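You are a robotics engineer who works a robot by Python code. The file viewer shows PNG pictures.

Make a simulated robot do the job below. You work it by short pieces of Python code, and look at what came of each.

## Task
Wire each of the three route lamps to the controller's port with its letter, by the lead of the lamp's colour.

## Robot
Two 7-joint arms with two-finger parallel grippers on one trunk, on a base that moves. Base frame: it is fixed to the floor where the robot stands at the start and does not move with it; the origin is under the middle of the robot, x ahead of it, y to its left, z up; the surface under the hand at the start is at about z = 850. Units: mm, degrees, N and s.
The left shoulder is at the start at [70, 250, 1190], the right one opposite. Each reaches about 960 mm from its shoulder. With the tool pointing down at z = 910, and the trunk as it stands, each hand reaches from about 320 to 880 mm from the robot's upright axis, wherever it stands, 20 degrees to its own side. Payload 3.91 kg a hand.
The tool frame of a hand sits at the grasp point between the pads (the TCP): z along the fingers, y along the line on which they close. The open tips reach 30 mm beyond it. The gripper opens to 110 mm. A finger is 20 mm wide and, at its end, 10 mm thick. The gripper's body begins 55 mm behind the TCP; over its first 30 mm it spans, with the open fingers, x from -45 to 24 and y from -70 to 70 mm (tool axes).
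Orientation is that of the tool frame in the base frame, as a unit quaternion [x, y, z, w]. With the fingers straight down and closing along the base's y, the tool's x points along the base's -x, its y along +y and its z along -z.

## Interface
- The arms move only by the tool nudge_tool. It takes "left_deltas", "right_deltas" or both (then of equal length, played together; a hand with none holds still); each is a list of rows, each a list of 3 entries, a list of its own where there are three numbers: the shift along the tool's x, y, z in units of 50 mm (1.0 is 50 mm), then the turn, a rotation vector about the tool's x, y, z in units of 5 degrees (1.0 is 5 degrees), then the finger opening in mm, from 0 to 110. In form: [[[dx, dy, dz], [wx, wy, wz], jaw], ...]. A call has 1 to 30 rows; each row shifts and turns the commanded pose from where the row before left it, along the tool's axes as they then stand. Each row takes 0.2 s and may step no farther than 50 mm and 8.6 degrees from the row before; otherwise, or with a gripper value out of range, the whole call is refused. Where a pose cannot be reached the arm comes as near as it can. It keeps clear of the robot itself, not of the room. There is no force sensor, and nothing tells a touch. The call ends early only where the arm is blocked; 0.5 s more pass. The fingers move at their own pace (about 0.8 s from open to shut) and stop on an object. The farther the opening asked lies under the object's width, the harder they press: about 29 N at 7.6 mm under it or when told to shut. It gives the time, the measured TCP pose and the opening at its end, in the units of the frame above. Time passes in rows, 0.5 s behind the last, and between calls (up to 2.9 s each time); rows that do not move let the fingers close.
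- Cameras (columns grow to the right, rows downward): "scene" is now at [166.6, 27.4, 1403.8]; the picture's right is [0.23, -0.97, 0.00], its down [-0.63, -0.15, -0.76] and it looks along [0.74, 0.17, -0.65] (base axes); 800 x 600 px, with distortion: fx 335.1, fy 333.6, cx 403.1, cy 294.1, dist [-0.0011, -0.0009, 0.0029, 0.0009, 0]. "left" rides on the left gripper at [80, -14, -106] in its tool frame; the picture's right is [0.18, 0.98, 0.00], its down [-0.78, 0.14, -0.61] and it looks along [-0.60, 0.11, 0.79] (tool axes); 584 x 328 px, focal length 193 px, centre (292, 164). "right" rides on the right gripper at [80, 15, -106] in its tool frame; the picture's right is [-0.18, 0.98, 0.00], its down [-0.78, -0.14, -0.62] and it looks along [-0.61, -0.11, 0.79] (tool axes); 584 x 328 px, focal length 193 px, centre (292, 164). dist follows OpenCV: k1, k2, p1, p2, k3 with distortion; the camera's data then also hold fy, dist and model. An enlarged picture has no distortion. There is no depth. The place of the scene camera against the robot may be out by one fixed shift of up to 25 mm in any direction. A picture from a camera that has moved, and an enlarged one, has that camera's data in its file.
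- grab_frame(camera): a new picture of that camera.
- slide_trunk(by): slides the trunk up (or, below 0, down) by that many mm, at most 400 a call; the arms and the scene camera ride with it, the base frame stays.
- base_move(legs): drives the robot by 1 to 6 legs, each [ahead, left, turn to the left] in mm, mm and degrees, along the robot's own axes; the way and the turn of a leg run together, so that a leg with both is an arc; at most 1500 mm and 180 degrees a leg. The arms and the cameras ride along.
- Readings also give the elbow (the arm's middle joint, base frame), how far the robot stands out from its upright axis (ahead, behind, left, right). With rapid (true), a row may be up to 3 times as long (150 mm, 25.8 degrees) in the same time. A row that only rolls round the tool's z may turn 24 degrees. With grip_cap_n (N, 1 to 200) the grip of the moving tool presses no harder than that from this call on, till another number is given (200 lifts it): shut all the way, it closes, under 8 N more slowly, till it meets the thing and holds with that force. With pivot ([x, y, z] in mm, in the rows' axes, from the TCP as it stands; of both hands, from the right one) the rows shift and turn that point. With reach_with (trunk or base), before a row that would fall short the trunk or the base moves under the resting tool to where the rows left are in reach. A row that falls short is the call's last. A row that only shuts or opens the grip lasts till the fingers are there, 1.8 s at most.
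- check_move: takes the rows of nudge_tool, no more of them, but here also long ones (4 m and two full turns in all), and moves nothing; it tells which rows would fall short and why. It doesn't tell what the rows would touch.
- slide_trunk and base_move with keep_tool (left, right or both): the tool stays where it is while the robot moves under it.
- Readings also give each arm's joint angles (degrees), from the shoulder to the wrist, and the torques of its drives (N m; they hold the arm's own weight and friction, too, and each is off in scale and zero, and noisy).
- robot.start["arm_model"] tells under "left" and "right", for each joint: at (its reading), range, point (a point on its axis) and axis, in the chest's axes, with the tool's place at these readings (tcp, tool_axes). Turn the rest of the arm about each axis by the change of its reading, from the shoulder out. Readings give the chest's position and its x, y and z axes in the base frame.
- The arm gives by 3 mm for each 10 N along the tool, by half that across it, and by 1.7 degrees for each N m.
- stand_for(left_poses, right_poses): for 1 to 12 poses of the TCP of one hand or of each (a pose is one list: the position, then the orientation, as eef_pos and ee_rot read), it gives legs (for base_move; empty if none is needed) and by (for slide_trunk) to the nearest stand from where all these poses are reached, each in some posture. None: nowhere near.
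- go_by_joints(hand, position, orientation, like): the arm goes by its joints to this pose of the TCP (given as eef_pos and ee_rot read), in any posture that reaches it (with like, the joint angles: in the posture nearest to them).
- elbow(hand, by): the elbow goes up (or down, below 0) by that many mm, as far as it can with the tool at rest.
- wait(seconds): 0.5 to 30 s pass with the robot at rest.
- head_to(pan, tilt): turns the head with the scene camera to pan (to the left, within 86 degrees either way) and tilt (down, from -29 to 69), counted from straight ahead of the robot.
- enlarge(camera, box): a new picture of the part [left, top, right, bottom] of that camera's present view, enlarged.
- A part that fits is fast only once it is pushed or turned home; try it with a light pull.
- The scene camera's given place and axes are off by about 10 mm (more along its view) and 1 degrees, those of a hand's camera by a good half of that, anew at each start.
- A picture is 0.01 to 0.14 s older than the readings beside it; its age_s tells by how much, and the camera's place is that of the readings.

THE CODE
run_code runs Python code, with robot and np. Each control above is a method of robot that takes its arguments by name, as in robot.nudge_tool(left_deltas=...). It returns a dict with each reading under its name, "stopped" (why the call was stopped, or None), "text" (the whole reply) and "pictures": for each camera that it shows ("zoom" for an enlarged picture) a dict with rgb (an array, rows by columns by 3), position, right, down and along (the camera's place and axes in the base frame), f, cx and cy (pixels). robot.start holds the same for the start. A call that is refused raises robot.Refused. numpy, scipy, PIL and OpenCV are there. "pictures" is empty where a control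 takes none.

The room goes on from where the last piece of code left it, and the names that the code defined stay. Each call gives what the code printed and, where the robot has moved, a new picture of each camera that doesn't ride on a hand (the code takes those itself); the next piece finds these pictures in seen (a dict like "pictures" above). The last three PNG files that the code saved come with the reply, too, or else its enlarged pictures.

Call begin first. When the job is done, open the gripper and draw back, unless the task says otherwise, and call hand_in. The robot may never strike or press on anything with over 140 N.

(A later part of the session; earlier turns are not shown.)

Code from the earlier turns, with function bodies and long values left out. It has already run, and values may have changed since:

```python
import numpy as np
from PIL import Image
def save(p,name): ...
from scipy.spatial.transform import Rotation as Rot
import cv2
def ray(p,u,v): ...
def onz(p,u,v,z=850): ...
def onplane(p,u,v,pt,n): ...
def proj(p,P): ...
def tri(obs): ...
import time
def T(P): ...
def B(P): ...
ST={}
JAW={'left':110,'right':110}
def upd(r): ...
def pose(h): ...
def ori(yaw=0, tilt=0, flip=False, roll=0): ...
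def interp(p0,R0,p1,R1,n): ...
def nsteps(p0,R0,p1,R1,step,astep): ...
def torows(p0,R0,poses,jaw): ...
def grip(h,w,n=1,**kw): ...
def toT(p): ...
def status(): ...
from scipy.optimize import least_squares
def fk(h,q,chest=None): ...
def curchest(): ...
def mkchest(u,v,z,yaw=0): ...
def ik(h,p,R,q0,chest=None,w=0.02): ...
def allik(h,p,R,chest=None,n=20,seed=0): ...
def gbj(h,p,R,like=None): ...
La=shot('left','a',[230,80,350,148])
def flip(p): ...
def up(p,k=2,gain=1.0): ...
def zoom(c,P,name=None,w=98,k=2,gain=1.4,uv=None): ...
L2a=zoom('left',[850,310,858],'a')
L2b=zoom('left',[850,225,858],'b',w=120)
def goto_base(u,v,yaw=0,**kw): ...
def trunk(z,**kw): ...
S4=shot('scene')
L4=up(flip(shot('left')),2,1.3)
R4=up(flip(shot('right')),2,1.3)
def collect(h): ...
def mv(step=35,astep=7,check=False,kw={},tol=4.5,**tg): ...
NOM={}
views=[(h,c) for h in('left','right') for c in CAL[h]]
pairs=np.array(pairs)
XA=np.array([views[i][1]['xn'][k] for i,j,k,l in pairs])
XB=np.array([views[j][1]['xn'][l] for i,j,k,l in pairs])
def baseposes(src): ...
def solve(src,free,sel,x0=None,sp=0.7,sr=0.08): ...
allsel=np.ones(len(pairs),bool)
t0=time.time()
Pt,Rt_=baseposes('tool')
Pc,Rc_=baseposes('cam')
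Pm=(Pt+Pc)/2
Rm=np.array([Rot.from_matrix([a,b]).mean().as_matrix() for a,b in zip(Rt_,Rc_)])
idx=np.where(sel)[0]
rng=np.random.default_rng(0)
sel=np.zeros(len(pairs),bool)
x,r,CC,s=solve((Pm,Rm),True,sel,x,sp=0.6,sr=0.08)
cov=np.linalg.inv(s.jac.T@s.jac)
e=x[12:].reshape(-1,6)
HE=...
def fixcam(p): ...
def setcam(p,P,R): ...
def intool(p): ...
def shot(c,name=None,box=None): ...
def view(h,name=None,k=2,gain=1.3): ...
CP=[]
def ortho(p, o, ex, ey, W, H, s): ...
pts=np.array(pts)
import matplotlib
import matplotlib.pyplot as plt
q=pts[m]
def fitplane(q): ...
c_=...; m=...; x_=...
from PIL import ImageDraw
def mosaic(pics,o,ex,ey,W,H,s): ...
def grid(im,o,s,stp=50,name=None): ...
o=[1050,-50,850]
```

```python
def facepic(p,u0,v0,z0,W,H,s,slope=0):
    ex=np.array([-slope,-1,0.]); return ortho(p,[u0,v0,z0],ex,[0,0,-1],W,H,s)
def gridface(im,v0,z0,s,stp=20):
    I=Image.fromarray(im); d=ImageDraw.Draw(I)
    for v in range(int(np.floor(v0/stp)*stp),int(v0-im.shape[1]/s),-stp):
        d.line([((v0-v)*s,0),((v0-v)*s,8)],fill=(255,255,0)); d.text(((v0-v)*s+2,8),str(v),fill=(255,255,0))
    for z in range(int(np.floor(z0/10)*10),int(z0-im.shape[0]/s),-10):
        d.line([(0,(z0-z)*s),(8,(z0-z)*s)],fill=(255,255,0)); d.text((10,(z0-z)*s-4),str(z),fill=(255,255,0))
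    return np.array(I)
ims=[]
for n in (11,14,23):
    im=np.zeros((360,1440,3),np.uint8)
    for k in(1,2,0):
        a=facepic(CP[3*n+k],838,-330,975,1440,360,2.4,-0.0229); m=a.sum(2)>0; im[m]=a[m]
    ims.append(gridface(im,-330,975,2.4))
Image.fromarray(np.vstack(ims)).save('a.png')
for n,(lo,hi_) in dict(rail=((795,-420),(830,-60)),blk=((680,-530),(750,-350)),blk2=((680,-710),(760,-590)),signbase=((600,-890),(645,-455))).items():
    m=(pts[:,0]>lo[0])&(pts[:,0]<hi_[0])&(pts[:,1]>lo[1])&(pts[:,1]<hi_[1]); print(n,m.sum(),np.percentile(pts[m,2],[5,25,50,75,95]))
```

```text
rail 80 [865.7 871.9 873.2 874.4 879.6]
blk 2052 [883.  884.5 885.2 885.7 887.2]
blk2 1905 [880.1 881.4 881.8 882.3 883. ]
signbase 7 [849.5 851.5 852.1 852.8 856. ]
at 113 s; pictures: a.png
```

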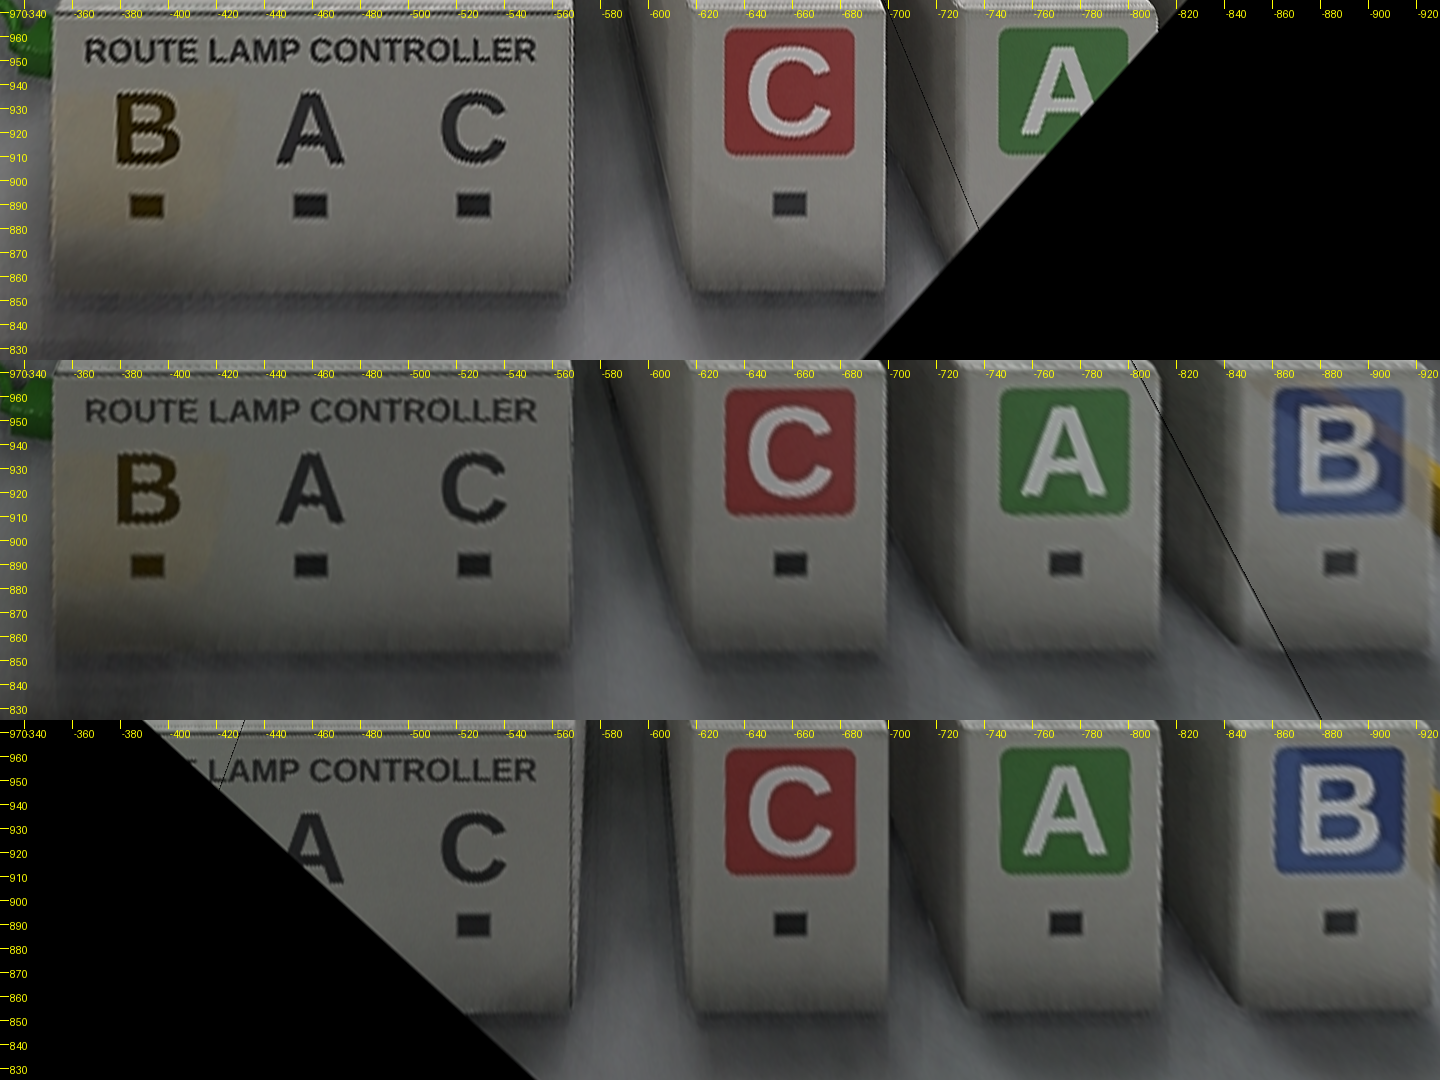

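```python
La_=setcam(La,*La['tool']); La_['cx']-=.5; La_['cy']-=.5
L2a_=setcam(L2a,*L2a['tool']); L2a_['cx']+=1; L2a_['cy']+=1
L2b_=setcam(L2b,*L2b['tool']); L2b_['cx']+=1; L2b_['cy']+=1
Lu=up(flip(La_),2,1.4); save(Lu,'a.png')
for n,a,b in [('blue top near nose',(146,92),(640,446)),('blue top near rear',(48,95),(945,440)),('far nose',(150,131),(590,316)),('far rear',(56,132),(878,316)),('nose',(185,92),(490,430))]:
    print(n,tri([(La_,*a),(L2b_,*b)]))
```

```text
blue top near nose (array([824.9, 224.9, 865.2]), [0.97, 0.97])
blue top near rear (array([833. , 197.4, 862.5]), [0.31, 0.31])
far nose (array([836.5, 227.3, 866.1]), [0.51, 0.51])
far rear (array([843.5, 200.4, 864.2]), [0.14, 0.14])
nose (array([823.6, 236.3, 864.7]), [0.2, 0.2])
at 113 s; pictures: a.png
```

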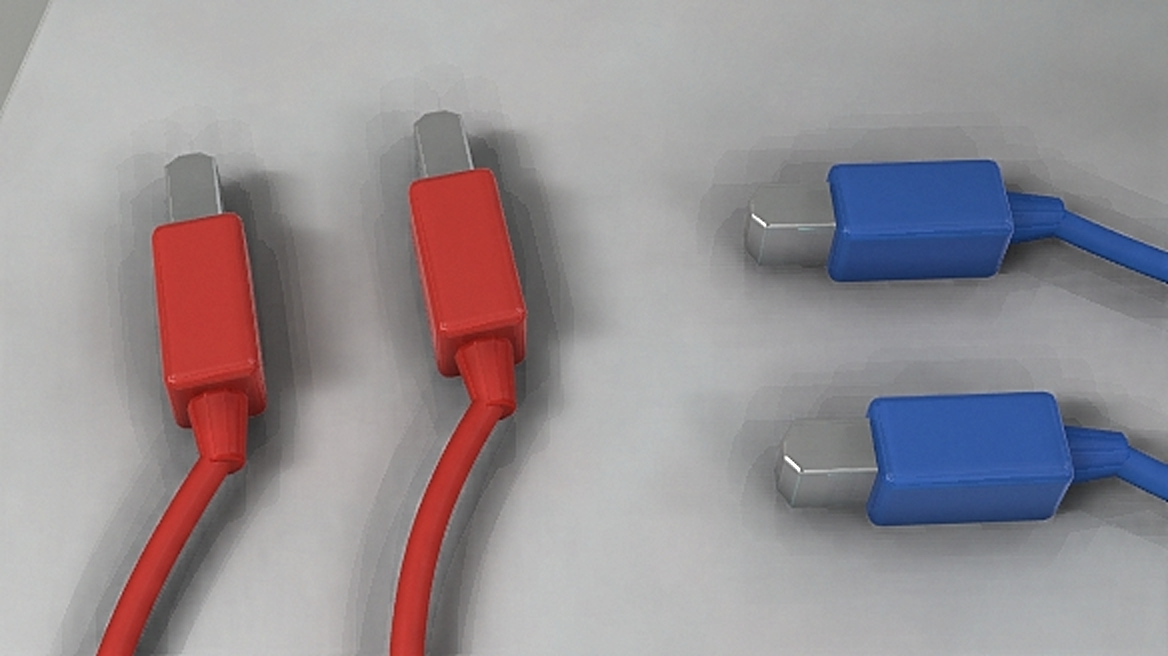

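```python
Q={}
for n,a,b in [('FL',(153,230),(220,186)),('FR',(240,213),(394,170)),('RL',(168,383),(228,448)),('RR',(256,362),(414,420)),('bRL',(177,428),(238,580)),('bRR',(266,410),(424,555)),('nL',(165,166),(253,99)),('nR',(215,157),(350,88))]:
    Q[n],e=tri([(Lu,*a),(L2a_,*b)]); print(n,Q[n],e)
for a,b in(('FL','FR'),('RL','RR'),('FL','RL'),('RL','bRL'),('RR','bRR'),('nL','nR')): print(a,b,np.linalg.norm(Q[a]-Q[b]).round(1))
for n,a,b in [('FL',(885,483),(640,446)),('RL',(1070,475),(945,440)),('FR',(872,398),(590,316)),('RR',(1052,392),(878,316)),('bFL',(872,525),(590,550)),('bRL',(1055,517),(890,545)),('nL',(800,471),(490,430)),('nR',(793,421),(458,353)),('nbL',(793,506),(460,517))]:
    Q[n],e=tri([(Lu,*a),(L2b_,*b)]); print(n,Q[n],e)
for a,b in(('FL','FR'),('RL','RR'),('FL','RL'),('RL','bRL'),('FL','bFL'),('nL','nR'),('nL','nbL')): print(a,b,np.linalg.norm(Q[a]-Q[b]).round(1))
```

```text
FL [842.8 337.7 865.7] [0.12, 0.12]
FR [849.  325.8 864.3] [0.2, 0.2]
RL [819.5 327.6 864.6] [0.17, 0.17]
RR [825.6 316.2 863.6] [0.21, 0.21]
bRL [819.1 327.9 850.8] [0.22, 0.22]
bRR [824.8 315.8 849.9] [0.25, 0.25]
nL [855.8 340.5 862.9] [0.16, 0.16]
nR [858.9 333.2 863.1] [0.18, 0.18]
FL FR 13.5
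RL RR 12.9
FL RL 25.4
RL bRL 13.7
RR bRR 13.7
nL nR 8.0
FL [824.2 224.1 865.1] [0.11, 0.11]
RL [830.8 198.3 864.5] [0.21, 0.21]
FR [836.2 226.8 866. ] [0.03, 0.03]
RR [842.7 200.9 865.1] [0.1, 0.1]
bFL [824.9 223.9 849.6] [0.36, 0.36]
bRL [831.7 197.1 848.7] [0.37, 0.37]
nL [824.2 235.9 863.8] [0.0, 0.0]
nR [831.8 237.7 863.3] [0.15, 0.15]
nbL [824.4 235.6 851.6] [0.09, 0.09]
FL FR 12.3
RL RR 12.2
FL RL 26.7
RL bRL 15.9
FL bFL 15.5
nL nR 7.9
nL nbL 12.2
at 113 s; pictures: none, as the robot has not moved
```

```python
R4_=setcam(R4,*R4['tool']); R4_['cx']+=1; R4_['cy']+=1
print('sign top right',onplane(R4_,858,580,[594,0,0],[1,0,0]))
print('sill corner',[onz(R4_,118,233,z) for z in(1150,1180,1200)], [onz(S4,338,182,z) for z in(1150,1180,1200)])
def boxpts(lo,hi,s=12):
    g=[np.linspace(a,b,max(2,int((b-a)/s)+1)) for a,b in zip(lo,hi)]
    P=np.stack(np.meshgrid(*g,indexing='ij'),-1).reshape(-1,3)
    m=np.zeros(len(P),bool)
    for k in range(3): m|=(P[:,k]==lo[k])|(P[:,k]==hi[k])
    return P[m]
OBS={}
t_=np.linspace(0,1,30)[:,None,None]; v_=np.linspace(-888,-468,40)[None,:,None]
OBS['sign']=np.concatenate([(np.array([u0,0,853])*(1-t_)+np.array([u0+163,0,1132])*t_+v_*np.array([0,1,0])).reshape(-1,3) for u0 in(428,436)])
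OBS['gusset']=np.concatenate([np.array([[627+(520-627)*t,v,853+150*t] for t in np.linspace(0,1,15)]) for v in(-550,-800)])
OBS['ctrl']=boxpts((840,-568,853),(960,-350,973))
OBS['lamps']=np.concatenate([boxpts((u,v-41,853),(u+82,v+41,974)) for u,v in((845.5,-659),(848,-774),(851,-888))]+[boxpts((u+13,v-26,974),(u+69,v+26,1040)) for u,v in((845.5,-659),(848,-774),(851,-888))])
OBS['rail']=boxpts((798,-408,853),(822,-50,874)); OBS['blk']=np.concatenate([boxpts((680,-522,853),(745,-350,886)),boxpts((680,-705,853),(750,-598,883))])
OBS['sill']=boxpts((940,-1500,1140),(1020,-340,1205),20); OBS['wall']=boxpts((1012,-1200,853),(1013,600,1600),25)
OBS['plate']=boxpts((665,20,853),(850,50,965))
from scipy.spatial import cKDTree
def segd(P,a,b):
    d=b-a; t=np.clip((P-a)@d/(d@d),0,1); return np.linalg.norm(P-a-t[:,None]*d,axis=1)
def boxd(P,lo,hi): return np.linalg.norm(np.maximum(0,np.maximum(np.array(lo)-P,P-np.array(hi))),axis=1)
def clear(h,q=None,chest=None,tool=None,jaw=110,show=True,thr=40):
    p,R,pt=fk(h,ST[h+'_joint angles'] if q is None else q,chest)
    if tool is not None: p,R=tool
    out={}
    for n,P in OBS.items():
        L=(P-p)@R; cy=-15 if h=='left' else 12
        d={'upper':segd(P,pt[1],pt[3])-70,'fore':segd(P,pt[3],pt[5])-52,'wrist':segd(P,p-R[:,2]*190,p-R[:,2]*130)-50,
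           'body':boxd(L,(-45,-70,-125),(26,70,-55)),'cam':boxd(L,(55,cy-25,-150),(110,cy+25,-90)),'fing':boxd(L,(-10,-jaw/2-14,-55),(10,jaw/2+14,30))}
        for k,v in d.items():
            if v.min()<thr: out[n+'-'+k]=round(float(v.min()))
    if show: print(h,'clear',out)
    return out
p=np.array([790,-440,960.]); q,e=ik('left',p,ori(0,30),ST['left_joint angles']); print(q,e,fk('left',q)[2][3]); clear('left',q)
```

```text
sign top right [ 594.  -933.1 1029.1]
sill corner [array([1002.1, -300.5, 1150. ]), array([ 953.3, -350.2, 1180. ]), array([ 920.8, -383.4, 1200. ])] [array([1048.7, -335.6, 1150. ]), array([ 988.7, -348.1, 1180. ]), array([ 948.7, -356.4, 1200. ])]
[  78.    15.8 -109.6   69.8   54.3  -51.8   74.2] 0.004242298060155361 [ 495.4 -171.6 1284.2]
left clear {'ctrl-fing': 26}
at 113 s; pictures: none, as the robot has not moved
```

```python
print('sign top right',onplane(R4_,858,580,[0,-885,0],[0,1,0]))
mv(left=([770,-420,1100],ori(0,25))); clear('left')
mv(left=([775,-430,965],ori(0,30))); clear('left'); status()
view('left','a')
Pz=zoom('left',[841,-459,890],'b',w=70)
```

```text
sign top right [ 595.2 -885.  1108.7]
left clear {'sign-cam': 34}
left clear {'sign-fore': 34, 'sign-wrist': 36}
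left [ 775.  -430.7  965.3] z [0.5, 0.0, -0.86] x [-0.86, -0.0, -0.5] w 110.2 elbow [ 487.5 -147.6 1281.4] q [78.3, 19.0, -108.3, 75.9, 51.4, -54.3, 76.7]
right [ 599.2 -881.3 1298.1] z [0.0, 0.0, -1.0] x [-1.0, 0.0, -0.0] w 110.0 elbow [  304.4 -1104.   1426. ] q [107.7, 62.6, -94.1, 103.5, 100.4, -99.2, 41.6]
base [  40.7 -506.1] 0.2 chest [  50.2 -511.3 1369.2] t 116.0
at 116 s; pictures: scene, a.png, b.png
```

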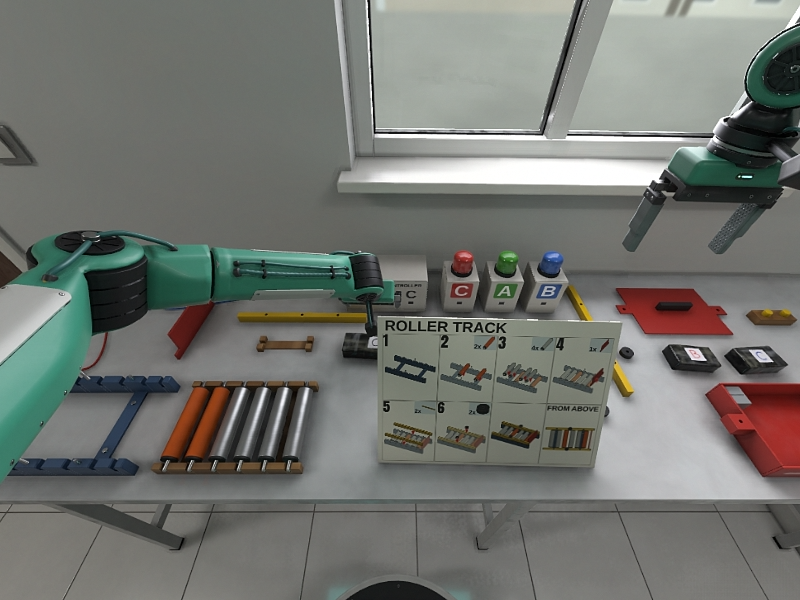

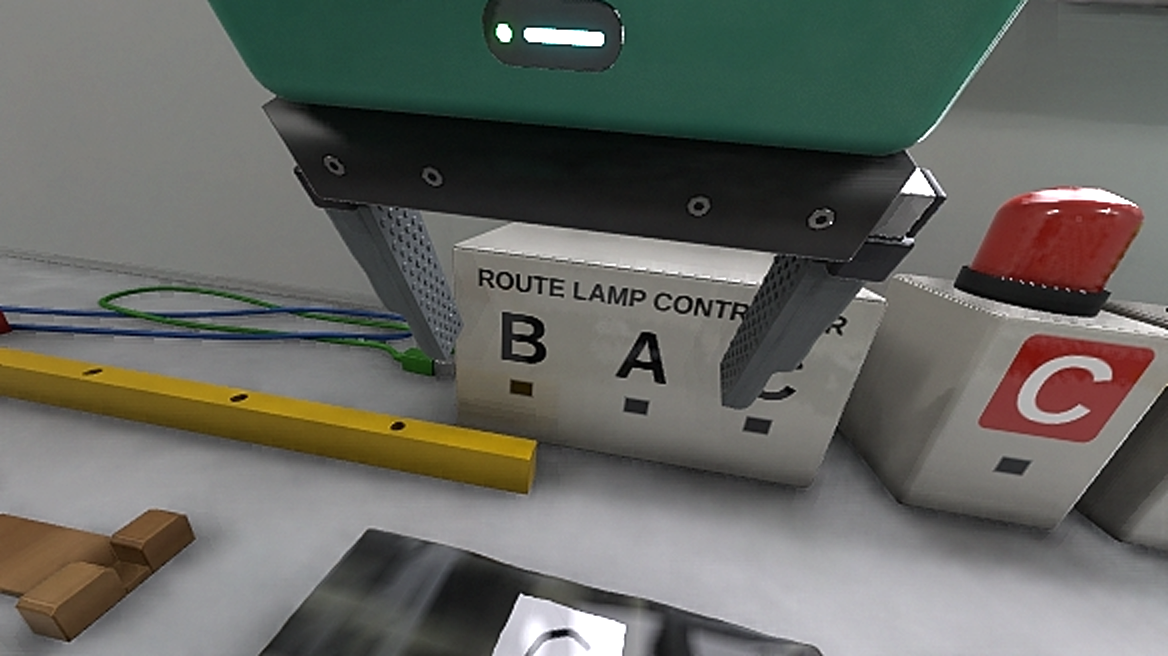

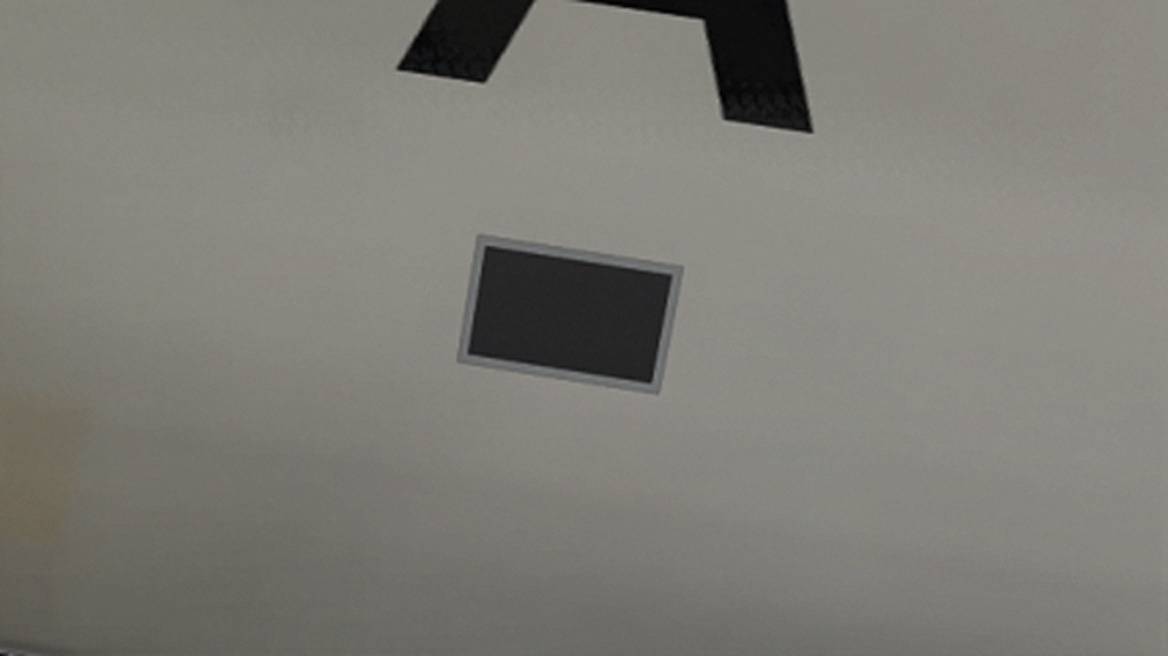

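```python
FN=np.array([1,0.0229,0]); FN/=np.linalg.norm(FN); F0=np.array([838,-330,890.])
c=[onplane(Pz,*x,F0,FN) for x in((485,246),(672,275),(652,382),(468,353))]; print(np.array(c),np.mean(c,0))
mv(left=([775,-380,1000],ori(0,25)))
mv(left=([850,-250,990],ori(0,10))); clear('left'); status()
G1=view('left','a')
G1z=zoom('left',[915,-290,858],'b',w=100)
```

```text
[[ 840.8 -452.2  895. ]
 [ 841.1 -465.2  895.1]
 [ 841.1 -465.2  886.2]
 [ 840.8 -452.2  886.1]] [ 840.9 -458.7  890.6]
OFF left [-0.5  5.5 -3.1] 1.1 [78.9, 23.2, -101.1, 46.6, 89.5, -62.5, 24.8]
left clear {'ctrl-fing': 36}
left [ 849.5 -244.5  986.9] z [0.16, -0.02, -0.99] x [-0.99, 0.01, -0.16] w 110.2 elbow [ 480.5 -120.  1294.2] q [78.9, 23.2, -101.1, 46.6, 89.5, -62.5, 24.8]
right [ 604.2 -875.8 1298. ] z [-0.0, -0.0, -1.0] x [-1.0, -0.0, 0.0] w 110.0 elbow [  310.3 -1105.3  1430.9] q [107.4, 62.4, -94.3, 103.4, 100.3, -99.0, 41.6]
base [  41.  -505.8] 0.3 chest [  53.4 -507.1 1369.7] t 119.0
at 119 s; pictures: scene, a.png, b.png
```

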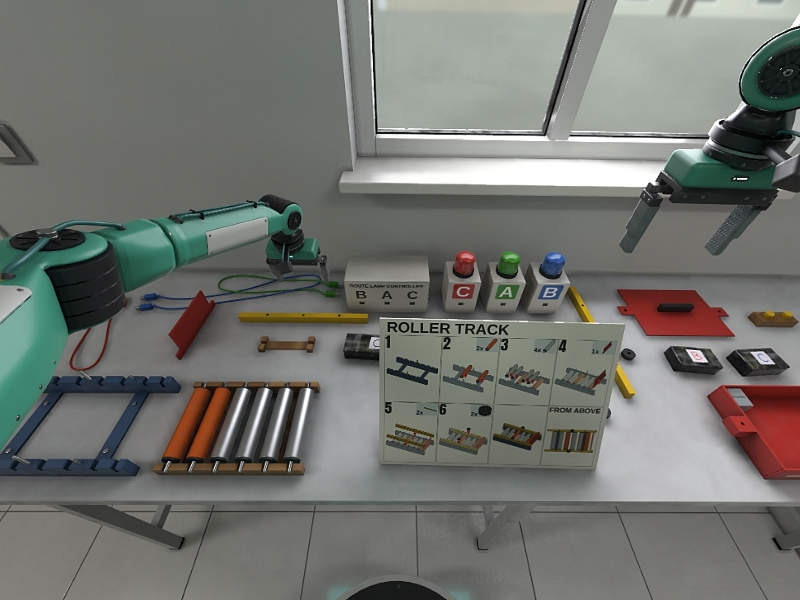

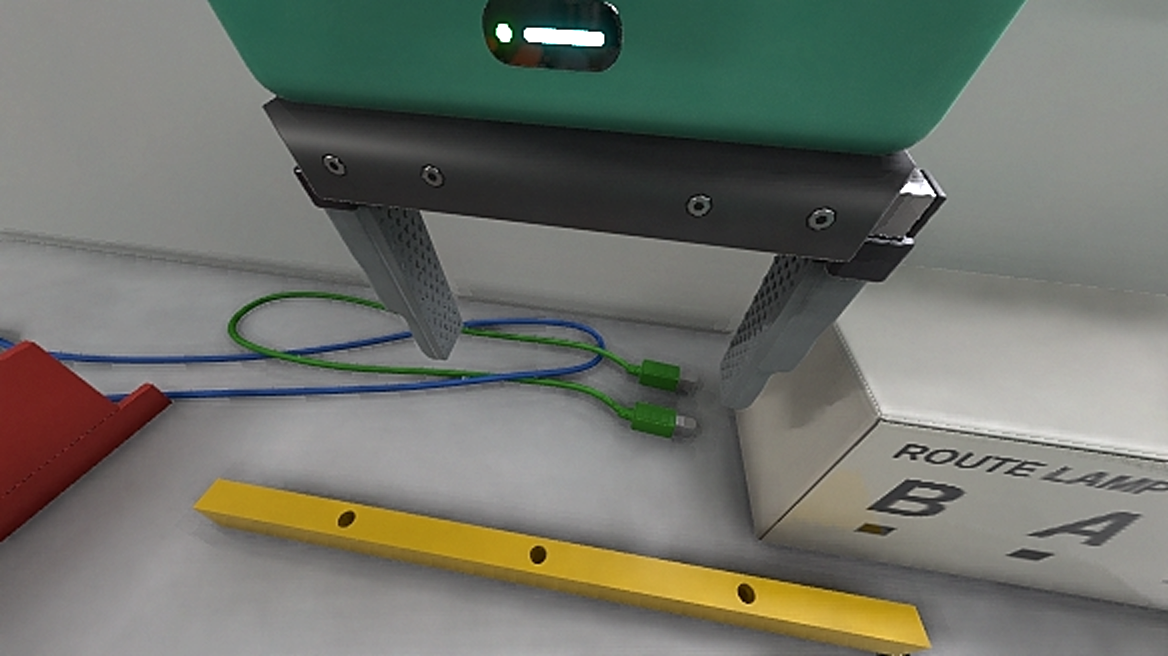

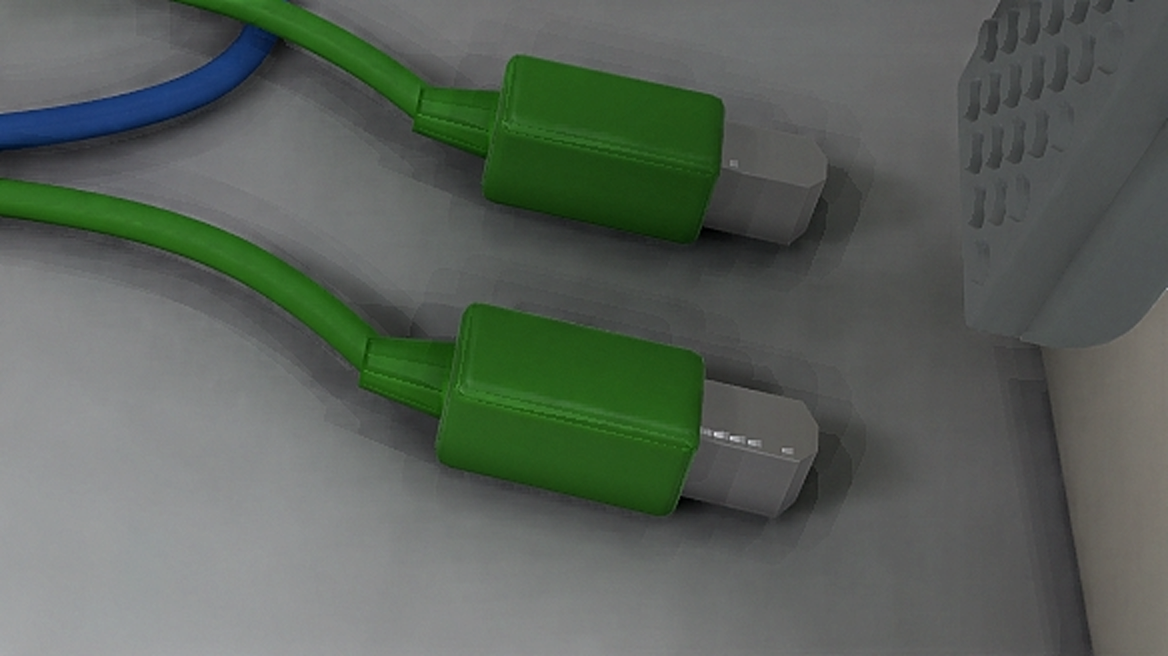

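```python
r=upd(robot.wait(seconds=2)); print(r['text']); status()
```

```text
clock: 121.0
left_eef_pos: [882.8, -10.7, 991.3]
left_ee_rot: [-0.135, 0.987, 0.011, 0.086]
left_width: 110.2
left_joint angles: [79.3, 23.3, -101.6, 47.6, 88.7, -62.3, 26.5]
left_joint torques: [30.93, 1.0, 7.97, -0.69, -0.14, 0.11, 0.09]
left_elbow: [496.1, 12.7, 1300.0]
right_eef_pos: [815.1, -686.7, 1298.2]
right_ee_rot: [-0.135, 0.991, 0.001, 0.0]
right_width: 110.0
right_joint angles: [107.5, 62.8, -94.2, 103.6, 100.3, -99.0, 41.6]
right_joint torques: [18.14, -3.73, 8.05, -0.52, 0.02, 0.08, 0.1]
right_elbow: [594.9, -985.5, 1430.2]
trunk travel left (down, up): [-804.0, 136.0]
robot x, y, heading: [176.1, -476.2, 15.9]
stands out: [838.0, 290.0, 466.0, 672.0]
chest position: [186.4, -478.6, 1369.3]
chest axes: [[0.9626, 0.2709, -0.0044], [-0.2709, 0.9626, 0.0007], [0.0045, 0.0005, 1.0]]
head pan, tilt: [0.1, 45.0]
left [ 847.  -249.2  991.3] z [0.17, -0.0, -0.98] x [-0.98, 0.0, -0.17] w 110.2 elbow [ 481. -122. 1300.] q [79.3, 23.3, -101.6, 47.6, 88.7, -62.3, 26.5]
right [ 598.9 -881.6 1298.2] z [0.0, 0.0, -1.0] x [-1.0, 0.0, -0.0] w 110.0 elbow [  306.  -1109.7  1430.2] q [107.5, 62.8, -94.2, 103.6, 100.3, -99.0, 41.6]
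base [  40.7 -506.1] 0.2 chest [  49.9 -511.2 1369.3] t 121.0
at 121 s; pictures: scene
```

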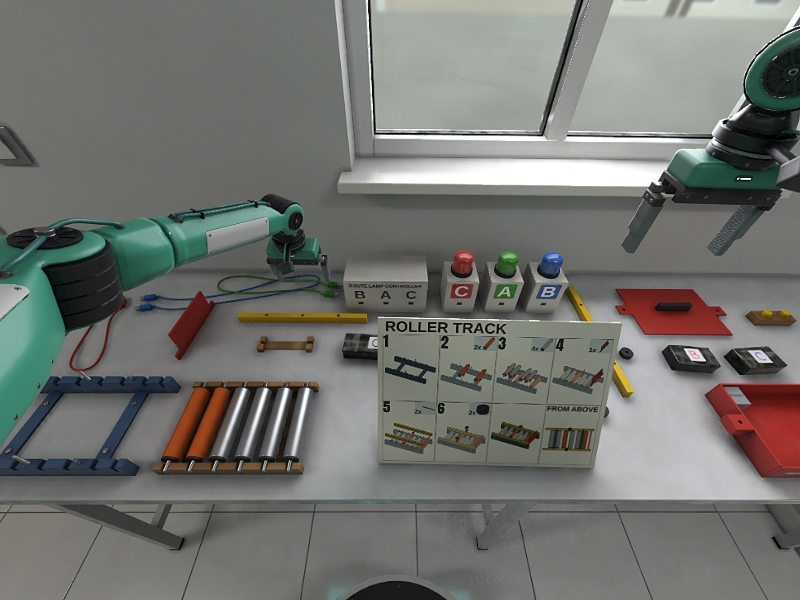

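```python
t_=np.linspace(0,1,30)[:,None,None]
OBS['sign']=np.concatenate([(np.array([u0,0,853])*(1-t_)+np.array([u0+163,0,1118])*t_+v_*np.array([0,1,0])).reshape(-1,3) for u0 in(428,435)])
def signclear(h,q,chest):
    p,R,pt=fk(h,q,chest); P=OBS['sign']
    return min((segd(P,pt[1],pt[3])-70).min(),(segd(P,pt[3],pt[5])-52).min())
def family(h,p,R,chest):
    out=[]
    for s in ([60,25,-50,70,55,-90,30],[80,25,-90,70,80,-70,50],[95,20,-110,70,90,-60,50],[105,5,-130,70,110,-50,50]):
        q,e=ik(h,np.array(p,float),R,s,chest,w=0.05)
        if e<1: out.append(q)
    return out
for h,v in(('right',-659),('right',-888),('left',-659)):
  for bu,bv,cz in((50,-500,1370),(50,-500,1450),(80,-500,1500),(80,-650,1450),(80,-350,1450)):
    ch=mkchest(bu,bv,cz)
    print(h,v,(bu,bv,cz),[(int(fk(h,q,ch)[2][3][2]),int(q[3]),int(signclear(h,q,ch))) for q in family(h,[794,v,910],ori(1.3,25),ch)])
```

```text
right -659 (50, -500, 1370) [(1122, 65, -50), (1230, 65, -23), (1284, 65, -1), (1346, 65, 17)]
right -659 (50, -500, 1450) [(1185, 52, -49), (1269, 52, -12), (1310, 52, 3), (1357, 52, 18)]
right -659 (80, -500, 1500) [(1214, 51, -38), (1291, 51, -2), (1328, 51, 11), (1369, 51, 24)]
right -659 (80, -650, 1450) [(1183, 48, -45), (1260, 48, -5), (1299, 48, 9), (1347, 48, 22)]
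right -659 (80, -350, 1450) [(1187, 62, -50), (1283, 62, -11), (1327, 62, 5), (1370, 62, 20)]
right -888 (50, -500, 1370) [(1145, 63, -20), (1247, 63, -7), (1293, 63, 0), (1341, 63, 8)]
right -888 (50, -500, 1450) [(1203, 49, -32), (1281, 49, -10), (1315, 49, 0), (1346, 49, 7)]
right -888 (80, -500, 1500) [(1235, 48, -28), (1309, 48, -2), (1340, 48, 7), (1369, 48, 16)]
right -888 (80, -650, 1450) [(1178, 63, 3), (1275, 63, 20), (1320, 63, 26), (1363, 63, 31)]
right -888 (80, -350, 1450) [(1217, 41, -41), (1273, 41, -22), (1295, 41, -14), (1315, 41, -6)]
left -659 (50, -500, 1370) []
left -659 (50, -500, 1450) []
left -659 (80, -500, 1500) []
left -659 (80, -650, 1450) [(1187, 45, -42), (1260, 45, -5), (1297, 45, 8), (1342, 45, 20)]
left -659 (80, -350, 1450) []
at 121 s; pictures: none, as the robot has not moved
```

```python
for u,v in((177,547),(483,547),(783,547)): print(onz(S4,u,v,0))
for h,v in(('right',-659),('right',-774),('right',-888),('left',-527),('left',-391)):
  for bu,bv,cz in((120,-500,1450),(170,-450,1400),(170,-450,1480),(200,-450,1480)):
    ch=mkchest(bu,bv,cz)
    print(h,v,(bu,bv,cz),[(int(fk(h,q,ch)[2][3][2]),int(q[3]),int(signclear(h,q,ch))) for q in family(h,[798,v,910],ori(1.3,22),ch)])
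mv(left=([760,-250,1150],ori(0,10)))
mv(left=([600,-200,1280],ori(90,0)))
mv(left=([560,-200,1280],ori(140,0))); status()
upd(robot.wait(seconds=1))
view('left','a')
```

```text
[422.1 343.9   0. ]
[ 424.4 -809.8    0. ]
[  427.5 -1942.1     0. ]
right -659 (120, -500, 1450) [(1165, 68, -48), (1268, 68, 6), (1317, 68, 28), (1366, 68, 44)]
right -659 (170, -450, 1400) [(1125, 87, -48), (1245, 87, 3), (1299, 87, 29), (1347, 87, 46)]
right -659 (170, -450, 1480) [(1183, 76, -40), (1284, 76, 15), (1327, 76, 34), (1364, 76, 48)]
right -659 (200, -450, 1480) [(1179, 82, -40), (1280, 82, 18), (1322, 82, 39), (1358, 82, 52)]
right -774 (120, -500, 1450) [(1179, 70, -45), (1283, 70, 3), (1330, 70, 23), (1373, 70, 39)]
right -774 (170, -450, 1400) [(1152, 86, -48), (1268, 86, 0), (1316, 86, 21), (1357, 86, 37)]
right -774 (170, -450, 1480) [(1206, 75, -35), (1305, 75, 12), (1344, 75, 29), (1373, 75, 40)]
right -774 (200, -450, 1480) [(1206, 81, -34), (1305, 81, 15), (1342, 81, 32), (1368, 81, 42)]
right -888 (120, -500, 1450) [(1198, 66, -13), (1298, 66, 15), (1342, 66, 27), (1388, 66, 39)]
right -888 (170, -450, 1400) [(1182, 80, -10), (1289, 80, 15), (1334, 80, 27), (1376, 80, 38)]
right -888 (170, -450, 1480) [(1230, 69, -14), (1326, 69, 19), (1364, 69, 31), (1393, 69, 41)]
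right -888 (200, -450, 1480) [(1236, 75, -7), (1331, 75, 25), (1364, 75, 35), (1386, 75, 42)]
left -527 (120, -500, 1450) [(1176, 52, -1), (1258, 52, 24), (1301, 52, 33), (1354, 52, 42)]
left -527 (170, -450, 1400) [(1120, 65, 24), (1224, 65, 44), (1281, 65, 51), (1351, 65, 56)]
left -527 (170, -450, 1480) [(1188, 52, 11), (1266, 52, 36), (1308, 52, 44), (1360, 52, 51)]
left -527 (200, -450, 1480) [(1174, 59, 19), (1259, 59, 45), (1305, 59, 53), (1362, 59, 60)]
left -391 (120, -500, 1450) [(1163, 66, 90), (1263, 66, 96), (1312, 66, 97), (1366, 66, 95)]
left -391 (170, -450, 1400) [(1108, 80, 98), (1226, 80, 100), (1286, 80, 100), (1347, 80, 100)]
left -391 (170, -450, 1480) [(1170, 68, 95), (1266, 68, 99), (1313, 68, 100), (1363, 68, 99)]
left -391 (200, -450, 1480) [(1161, 74, 97), (1260, 74, 100), (1308, 74, 100), (1357, 74, 100)]
OFF left [ 6.8  1.7 -1.3] 9.0 [145.1, 46.4, -146.4, 111.9, 120.3, -69.6, 172.9]
clock: 128.6
left_eef_pos: [599.3, -37.5, 1278.7]
left_ee_rot: [0.958, -0.286, -0.003, 0.003]
left_width: 110.2
left_joint angles: [145.1, 46.4, -146.4, 111.9, 120.3, -69.6, 172.9]
left_joint torques: [17.63, -9.57, 9.31, -4.62, -0.11, -0.06, 0.04]
left_elbow: [274.1, 101.8, 1592.5]
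left hand out of reach, approached as far as the arm can: row 8 (row 8: joint 3, 7 at its end (1 is at the shoulder); short by 6.0 mm and 6.0 degrees)
right_eef_pos: [814.6, -684.6, 1298.9]
right_ee_rot: [-0.135, 0.991, 0.0, 0.0]
right_width: 110.0
right_joint angles: [107.7, 62.5, -94.1, 103.2, 100.4, -99.2, 41.5]
right_joint torques: [17.38, -3.01, 8.72, -2.35, -0.02, -0.05, -0.01]
right_elbow: [595.0, -980.7, 1428.3]
left joints allow a turn about the tool's z of: [350.0, 0.0]
trunk travel left (down, up): [-804.0, 136.0]
robot x, y, heading: [176.1, -476.2, 15.9]
stands out: [614.0, 290.0, 620.0, 670.0]
chest position: [184.9, -478.1, 1366.6]
chest axes: [[0.9625, 0.2711, -0.0036], [-0.2711, 0.9625, -0.0002], [0.0035, 0.0012, 1.0]]
head pan, tilt: [0.1, 45.0]
Traceback (most recent call last):
  File "code37", line 9, in <module>
    mv(left=([560,-200,1280],ori(140,0))); status()
    ~~^^^^^^^^^^^^^^^^^^^^^^^^^^^^^^^^^^^
  File "code23", line 15, in mv
    if e>25 or a>8 or r['stopped']: print(r['text']); raise RuntimeError('move fell short')
                                                      ^^^^^^^^^^^^^^^^^^^^^^^^^^^^^^^^^^^^^
RuntimeError: move fell short
at 129 s; pictures: scene
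```

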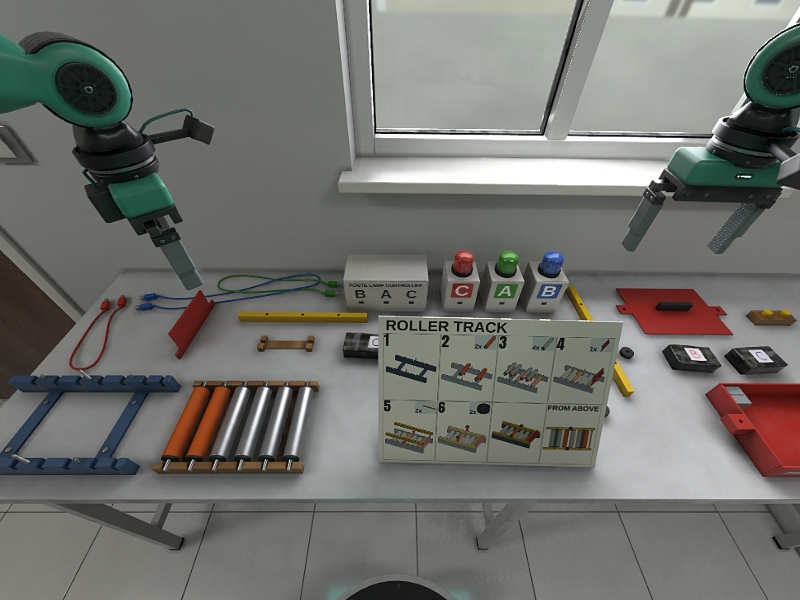

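```python
Sg=shot('scene','b',[40,110,280,290])
mv(left=([560,-200,1280],ori(0,0)))
mv(left=([520,-180,1250],ori(-135,15))); status()
upd(robot.wait(seconds=1))
Lb=view('left','a')
```

```text
left [ 521.9 -179.5 1247.4] z [-0.19, -0.18, -0.97] x [0.68, 0.68, -0.26] w 110.2 elbow [ 274.3  100.1 1426.4] q [113.1, 67.0, -107.1, 113.0, 114.7, -90.9, -90.2]
right [ 599.4 -880.  1298.5] z [0.0, 0.0, -1.0] x [-1.0, 0.0, 0.0] w 110.0 elbow [  306.7 -1106.8  1424.4] q [108.9, 62.4, -95.3, 103.1, 101.0, -99.1, 41.3]
base [  40.7 -506.1] 0.2 chest [  48.4 -509.3 1363.9] t 137.2
at 138 s; pictures: scene, b.png, a.png
```

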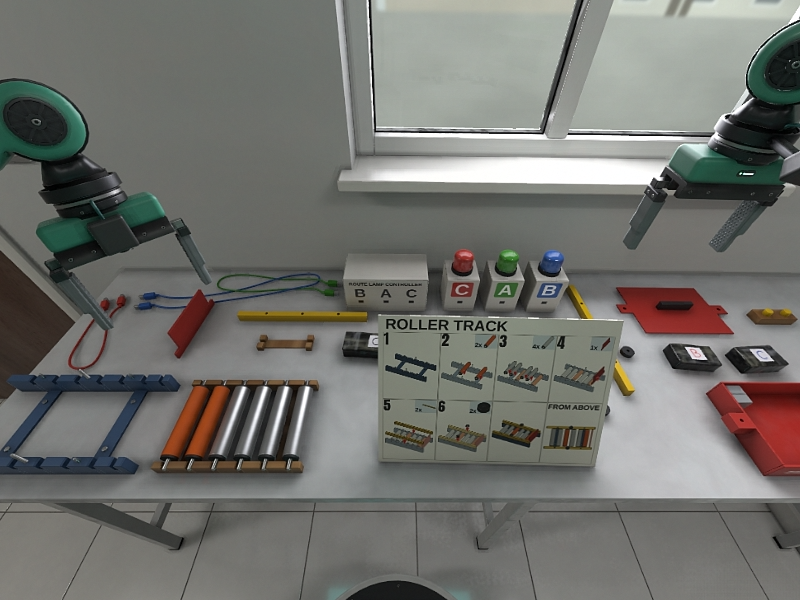

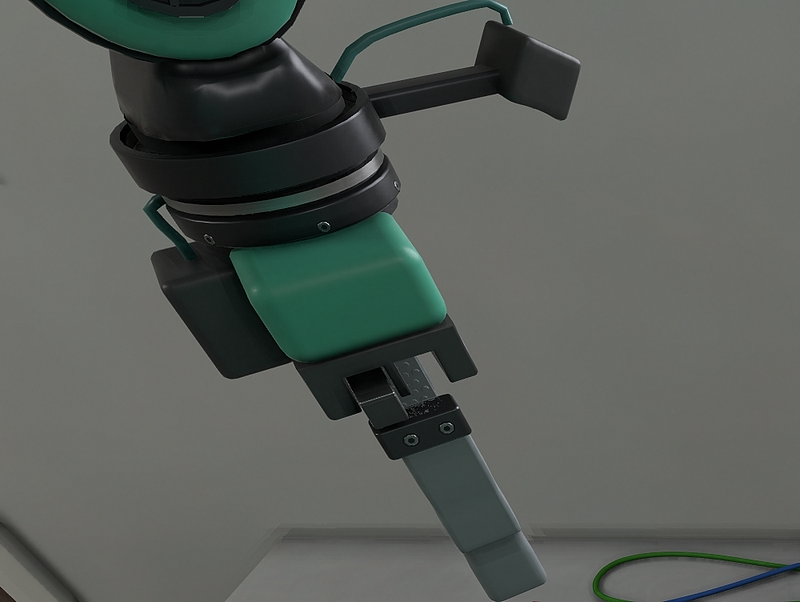

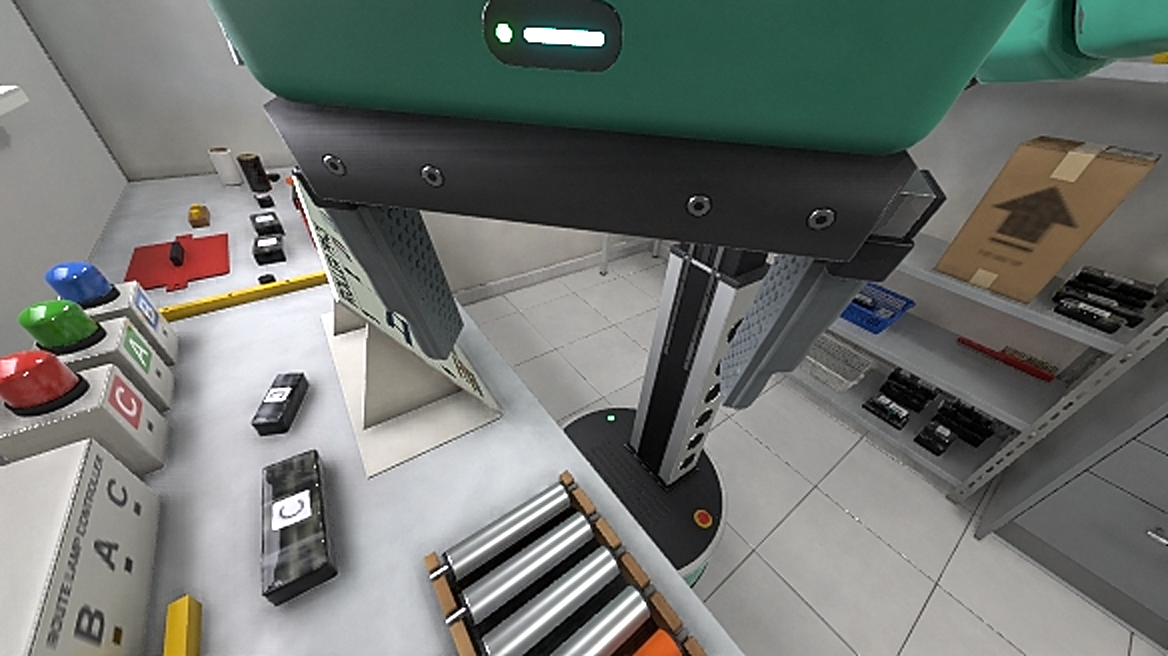

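```python
def ease(n):
    t=np.arange(1,n+1)/n
    return t if n<4 else 0.35*t+0.65*(3*t**2-2*t**3)
def path(cur,tg,n,piv=None):
    (p0,R0),(p1,R1)=cur,tg
    piv=np.zeros(3) if piv is None else np.array(piv,float)
    rv=Rot.from_matrix(R0.T@R1).as_rotvec(); a=p0+R0@piv; b=p1+R1@piv; out=[]
    for s in ease(n):
        R=R0@Rot.from_rotvec(rv*s).as_matrix(); out.append((a+(b-a)*s-R@piv,R))
    return out
def mv(step=30,astep=5.5,check=False,kw={},tol=4.5,settle=0,piv=None,**tg):
    cur={h:pose(h) for h in tg}
    tg={h:(cur[h][0] if v[0] is None else np.array(v[0],float), cur[h][1] if v[1] is None else v[1]) for h,v in tg.items()}
    n=max(nsteps(*cur[h],*tg[h],step,astep) for h in tg)
    rows={h:torows(*cur[h],path(cur[h],tg[h],n,piv),JAW[h]) for h in tg}
    for i in range(0,n,30):
        a={h+'_deltas':rows[h][i:i+30] for h in tg}
        t=robot.check_move(**a)['text']
        if check: print(t); return
        if 'fall short' in t: print(t); raise RuntimeError('would fall short')
        r=upd(robot.nudge_tool(**a,**kw))
        if r['stopped']: break
    if settle: upd(robot.wait(seconds=settle))
    for h in tg:
        p,R=pose(h); e=np.linalg.norm(p-tg[h][0]); a=np.degrees(Rot.from_matrix(R.T@tg[h][1]).magnitude())
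        if e>tol or a>1.5: print('OFF',h,p-tg[h][0],round(a,1),ST[h+'_joint angles'])
        if e>25 or a>8 or r['stopped']: print(r['text']); raise RuntimeError('move fell short')
    return r
def rel(h,d,step=4,settle=0.5,rot=None,piv=None,hold=0):
    # relative shift in the table frame (and small turn, degrees about table axes), free of reading noise
    p,R=pose(h); d=np.array(d,float); pv=np.zeros(3) if piv is None else np.array(piv,float)
    R1=R if rot is None else Rot.from_rotvec(np.radians(rot)).as_matrix()@R
    p1=p+d+R@pv-R1@pv
    n=nsteps(p,R,p1,R1,step,3)
    rows=torows(p,R,path((p,R),(p1,R1),n,pv),JAW[h])+[[[0,0,0],[0,0,0],float(JAW[h])]]*hold
    for i in range(0,len(rows),30):
        r=upd(robot.nudge_tool(**{h+'_deltas':rows[i:i+30]}))
        if r['stopped']: print(r['text']); raise RuntimeError('stopped')
    if settle: upd(robot.wait(seconds=settle))
    return pose(h)[0]
def wait(s): upd(robot.wait(seconds=s))
mv(left=([600,-230,1280],ori(-40,5)))
mv(left=([620,-260,1280],ori(0,5)),right=([620,-760,1280],ori(0,5)))
goto_base(110,70); trunk(1330); wait(1); status()
```

```text
left [ 696.9  309.9 1244.6] z [0.08, -0.0, -1.0] x [-1.0, 0.01, -0.08] w 110.2 elbow [ 438.6  592.9 1471.3] q [121.1, 47.6, -115.1, 106.0, 105.3, -80.4, 53.0]
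right [ 690.1 -191.2 1243.7] z [0.09, -0.01, -1.0] x [-1.0, 0.01, -0.09] w 110.0 elbow [ 443.9 -483.9 1403.1] q [105.2, 50.2, -94.2, 106.6, 96.7, -91.6, 56.1]
base [118.2  62.7] -0.5 chest [ 122.4   63.8 1332. ] t 149.8
at 150 s; pictures: scene
```

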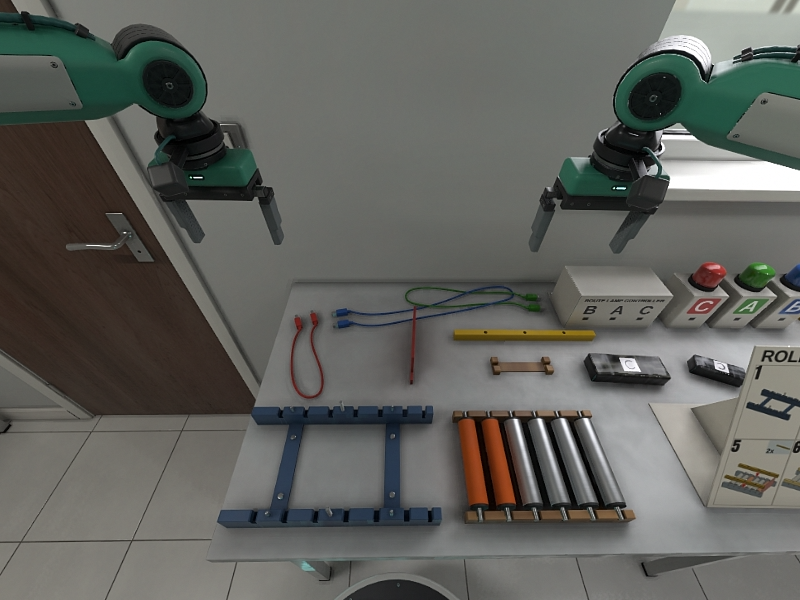

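```python
from scipy import ndimage as ndi
def cmask(p,col):
    im=cv2.GaussianBlur(p['rgb'].astype(np.float32),(0,0),1.0); r,g,b=im[...,0],im[...,1],im[...,2]; s=r+g+b+12
    sc={'red':(r-np.maximum(g,b))/s,'green':(g-np.maximum(r,b))/s,'blue':(b-r)/s}[col]
    return sc>{'red':0.13,'green':0.09,'blue':0.13}[col]
def sdf(m): return (ndi.distance_transform_edt(~m)-ndi.distance_transform_edt(m)-0.5*np.where(m,-1,1)).astype(np.float32)
_d=np.array([[np.cos(a)*np.cos(b),np.sin(a)*np.cos(b),np.sin(b)] for a in np.radians([0,22.5,45,67.5,90]) for b in np.radians([0,22.5,45,67.5,90])])
SG=np.array([[i,j,k] for i in(-1,1) for j in(-1,1) for k in(-1,1)])
DIM=dict(L=27,W=16,H=12.5,r=1.5,nl=14,ch=2)
def bodyv(D=None):
    D=D or DIM; h=np.array([D['L'],D['W'],D['H']])/2-D['r']
    return ((h+D['r']*_d)[None]*SG[:,None]).reshape(-1,3)
def projs(p,P):
    q=P-p['position']; z=q@p['along']; return np.c_[p['cx']+p['f']*(q@p['right'])/z,p['cy']+p.get('fy',p['f'])*(q@p['down'])/z]
def hullpts(uv,n=120):
    from scipy.spatial import ConvexHull
    h=uv[ConvexHull(uv).vertices]; c=(uv.max(0)+uv.min(0))/2
    a=np.arctan2(*(h-c).T[::-1]); o=np.argsort(a); h=h[o]; a=a[o]
    th=np.linspace(-np.pi,np.pi,n,endpoint=False); i=np.searchsorted(a,th)%len(a); A=h[i-1]-c; Bq=h[i]-c
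    d=np.c_[np.cos(th),np.sin(th)]; e=Bq-A
    t=(A[:,0]*e[:,1]-A[:,1]*e[:,0])/(d[:,0]*e[:,1]-d[:,1]*e[:,0])
    return c+d*t[:,None]
def silres(p,S,P,R,D=None):
    uv=hullpts(projs(p,bodyv(D)@R.T+P)); mmpp=((P-p['position'])@p['along'])/p['f']
    return ndi.map_coordinates(S,[uv[:,1],uv[:,0]],order=1,mode='nearest')*mmpp
def plugR(yaw,pitch=0,roll=90):   # roll 90: lying on the narrow side; 0: as in the port
    return Rot.from_euler('ZYX',[yaw,-pitch,roll],degrees=True).as_matrix()
def noselines():
    x0=DIM['L']/2; x1=x0+DIM['nl']-DIM['ch']; x2=x0+DIM['nl']; c=DIM['ch']; Ls=[]
    cs=[(1,1),(1,-1),(-1,-1),(-1,1)]
    for k,(i,j) in enumerate(cs):
        i2,j2=cs[(k+1)%4]
        Ls+=[((x0,6*i,4*j),(x1,6*i,4*j)),((x1,6*i,4*j),(x2,(6-c)*i,(4-c)*j)),((x1,6*i,4*j),(x1,6*i2,4*j2)),((x2,(6-c)*i,(4-c)*j),(x2,(6-c)*i2,(4-c)*j2))]
    return np.array(Ls,float)
def overlay(p,plugs,name=None,extra=[]):
    im=p['rgb'].copy()
    for P,R in plugs:
        uv=hullpts(projs(p,bodyv()@R.T+P),200); cv2.polylines(im,[np.round(uv*16).astype(np.int32)],True,(255,255,0),1,cv2.LINE_AA,4)
        for l in noselines(): cv2.polylines(im,[np.round(projs(p,l@R.T+P)*16).astype(np.int32)],False,(0,255,255),1,cv2.LINE_AA,4)
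    for l in extra: cv2.polylines(im,[np.round(projs(p,np.array(l,float))*16).astype(np.int32)],False,(255,0,255),1,cv2.LINE_AA,4)
    if name: Image.fromarray(im).save(name+'.png')
    return im
Sr=[sdf(cmask(Lu,'red')),sdf(cmask(L2a_,'red'))]; Sb=[sdf(cmask(Lu,'blue')),sdf(cmask(L2b_,'blue'))]
init=[(834.2,326.8,22.9),(846,289,22),(833.5,212.5,104)]
def f(x):
    D=dict(DIM,L=x[0],W=x[1],H=x[2],r=x[3]); out=[]
    for k in range(3):
        P=np.array([x[5+3*k],x[6+3*k],x[4]]); R=plugR(x[7+3*k])
        for m,(p,S) in enumerate(zip((Lu,L2a_) if k<2 else (Lu,L2b_),Sr if k<2 else Sb)): out.append(silres(p,S,P+(x[14:17] if m else 0),R,D))
    return np.concatenate(out+[x[14:17]*0.3])
x=np.r_[27,16,12.5,1.5,857.5,np.ravel(init),0,0,0]
for fs in(1.5,0.4,0.15): x=least_squares(f,x,loss='cauchy',f_scale=fs,diff_step=None,x_scale=1).x
print(np.round(x,2).tolist(),np.median(np.abs(f(x))))
DIM.update(L=x[0],W=x[1],H=x[2],r=x[3])
pl_=[(np.array([x[5+3*k],x[6+3*k],x[4]]),plugR(x[7+3*k])) for k in range(3)]
overlay(L2a_,[(P+x[14:17],R) for P,R in pl_[:2]],'a'); overlay(L2b_,[(pl_[2][0]+x[14:17],pl_[2][1])],'b'); overlay(Lu,pl_,'c');
```

```text
[28.26, 15.95, 14.13, 2.14, 857.13, 834.18, 327.29, 23.37, 849.99, 290.24, 23.26, 833.87, 212.12, 103.26, 1.05, 0.07, -0.86] 0.03859770211136231
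at 150 s; pictures: a.png, b.png, c.png
```

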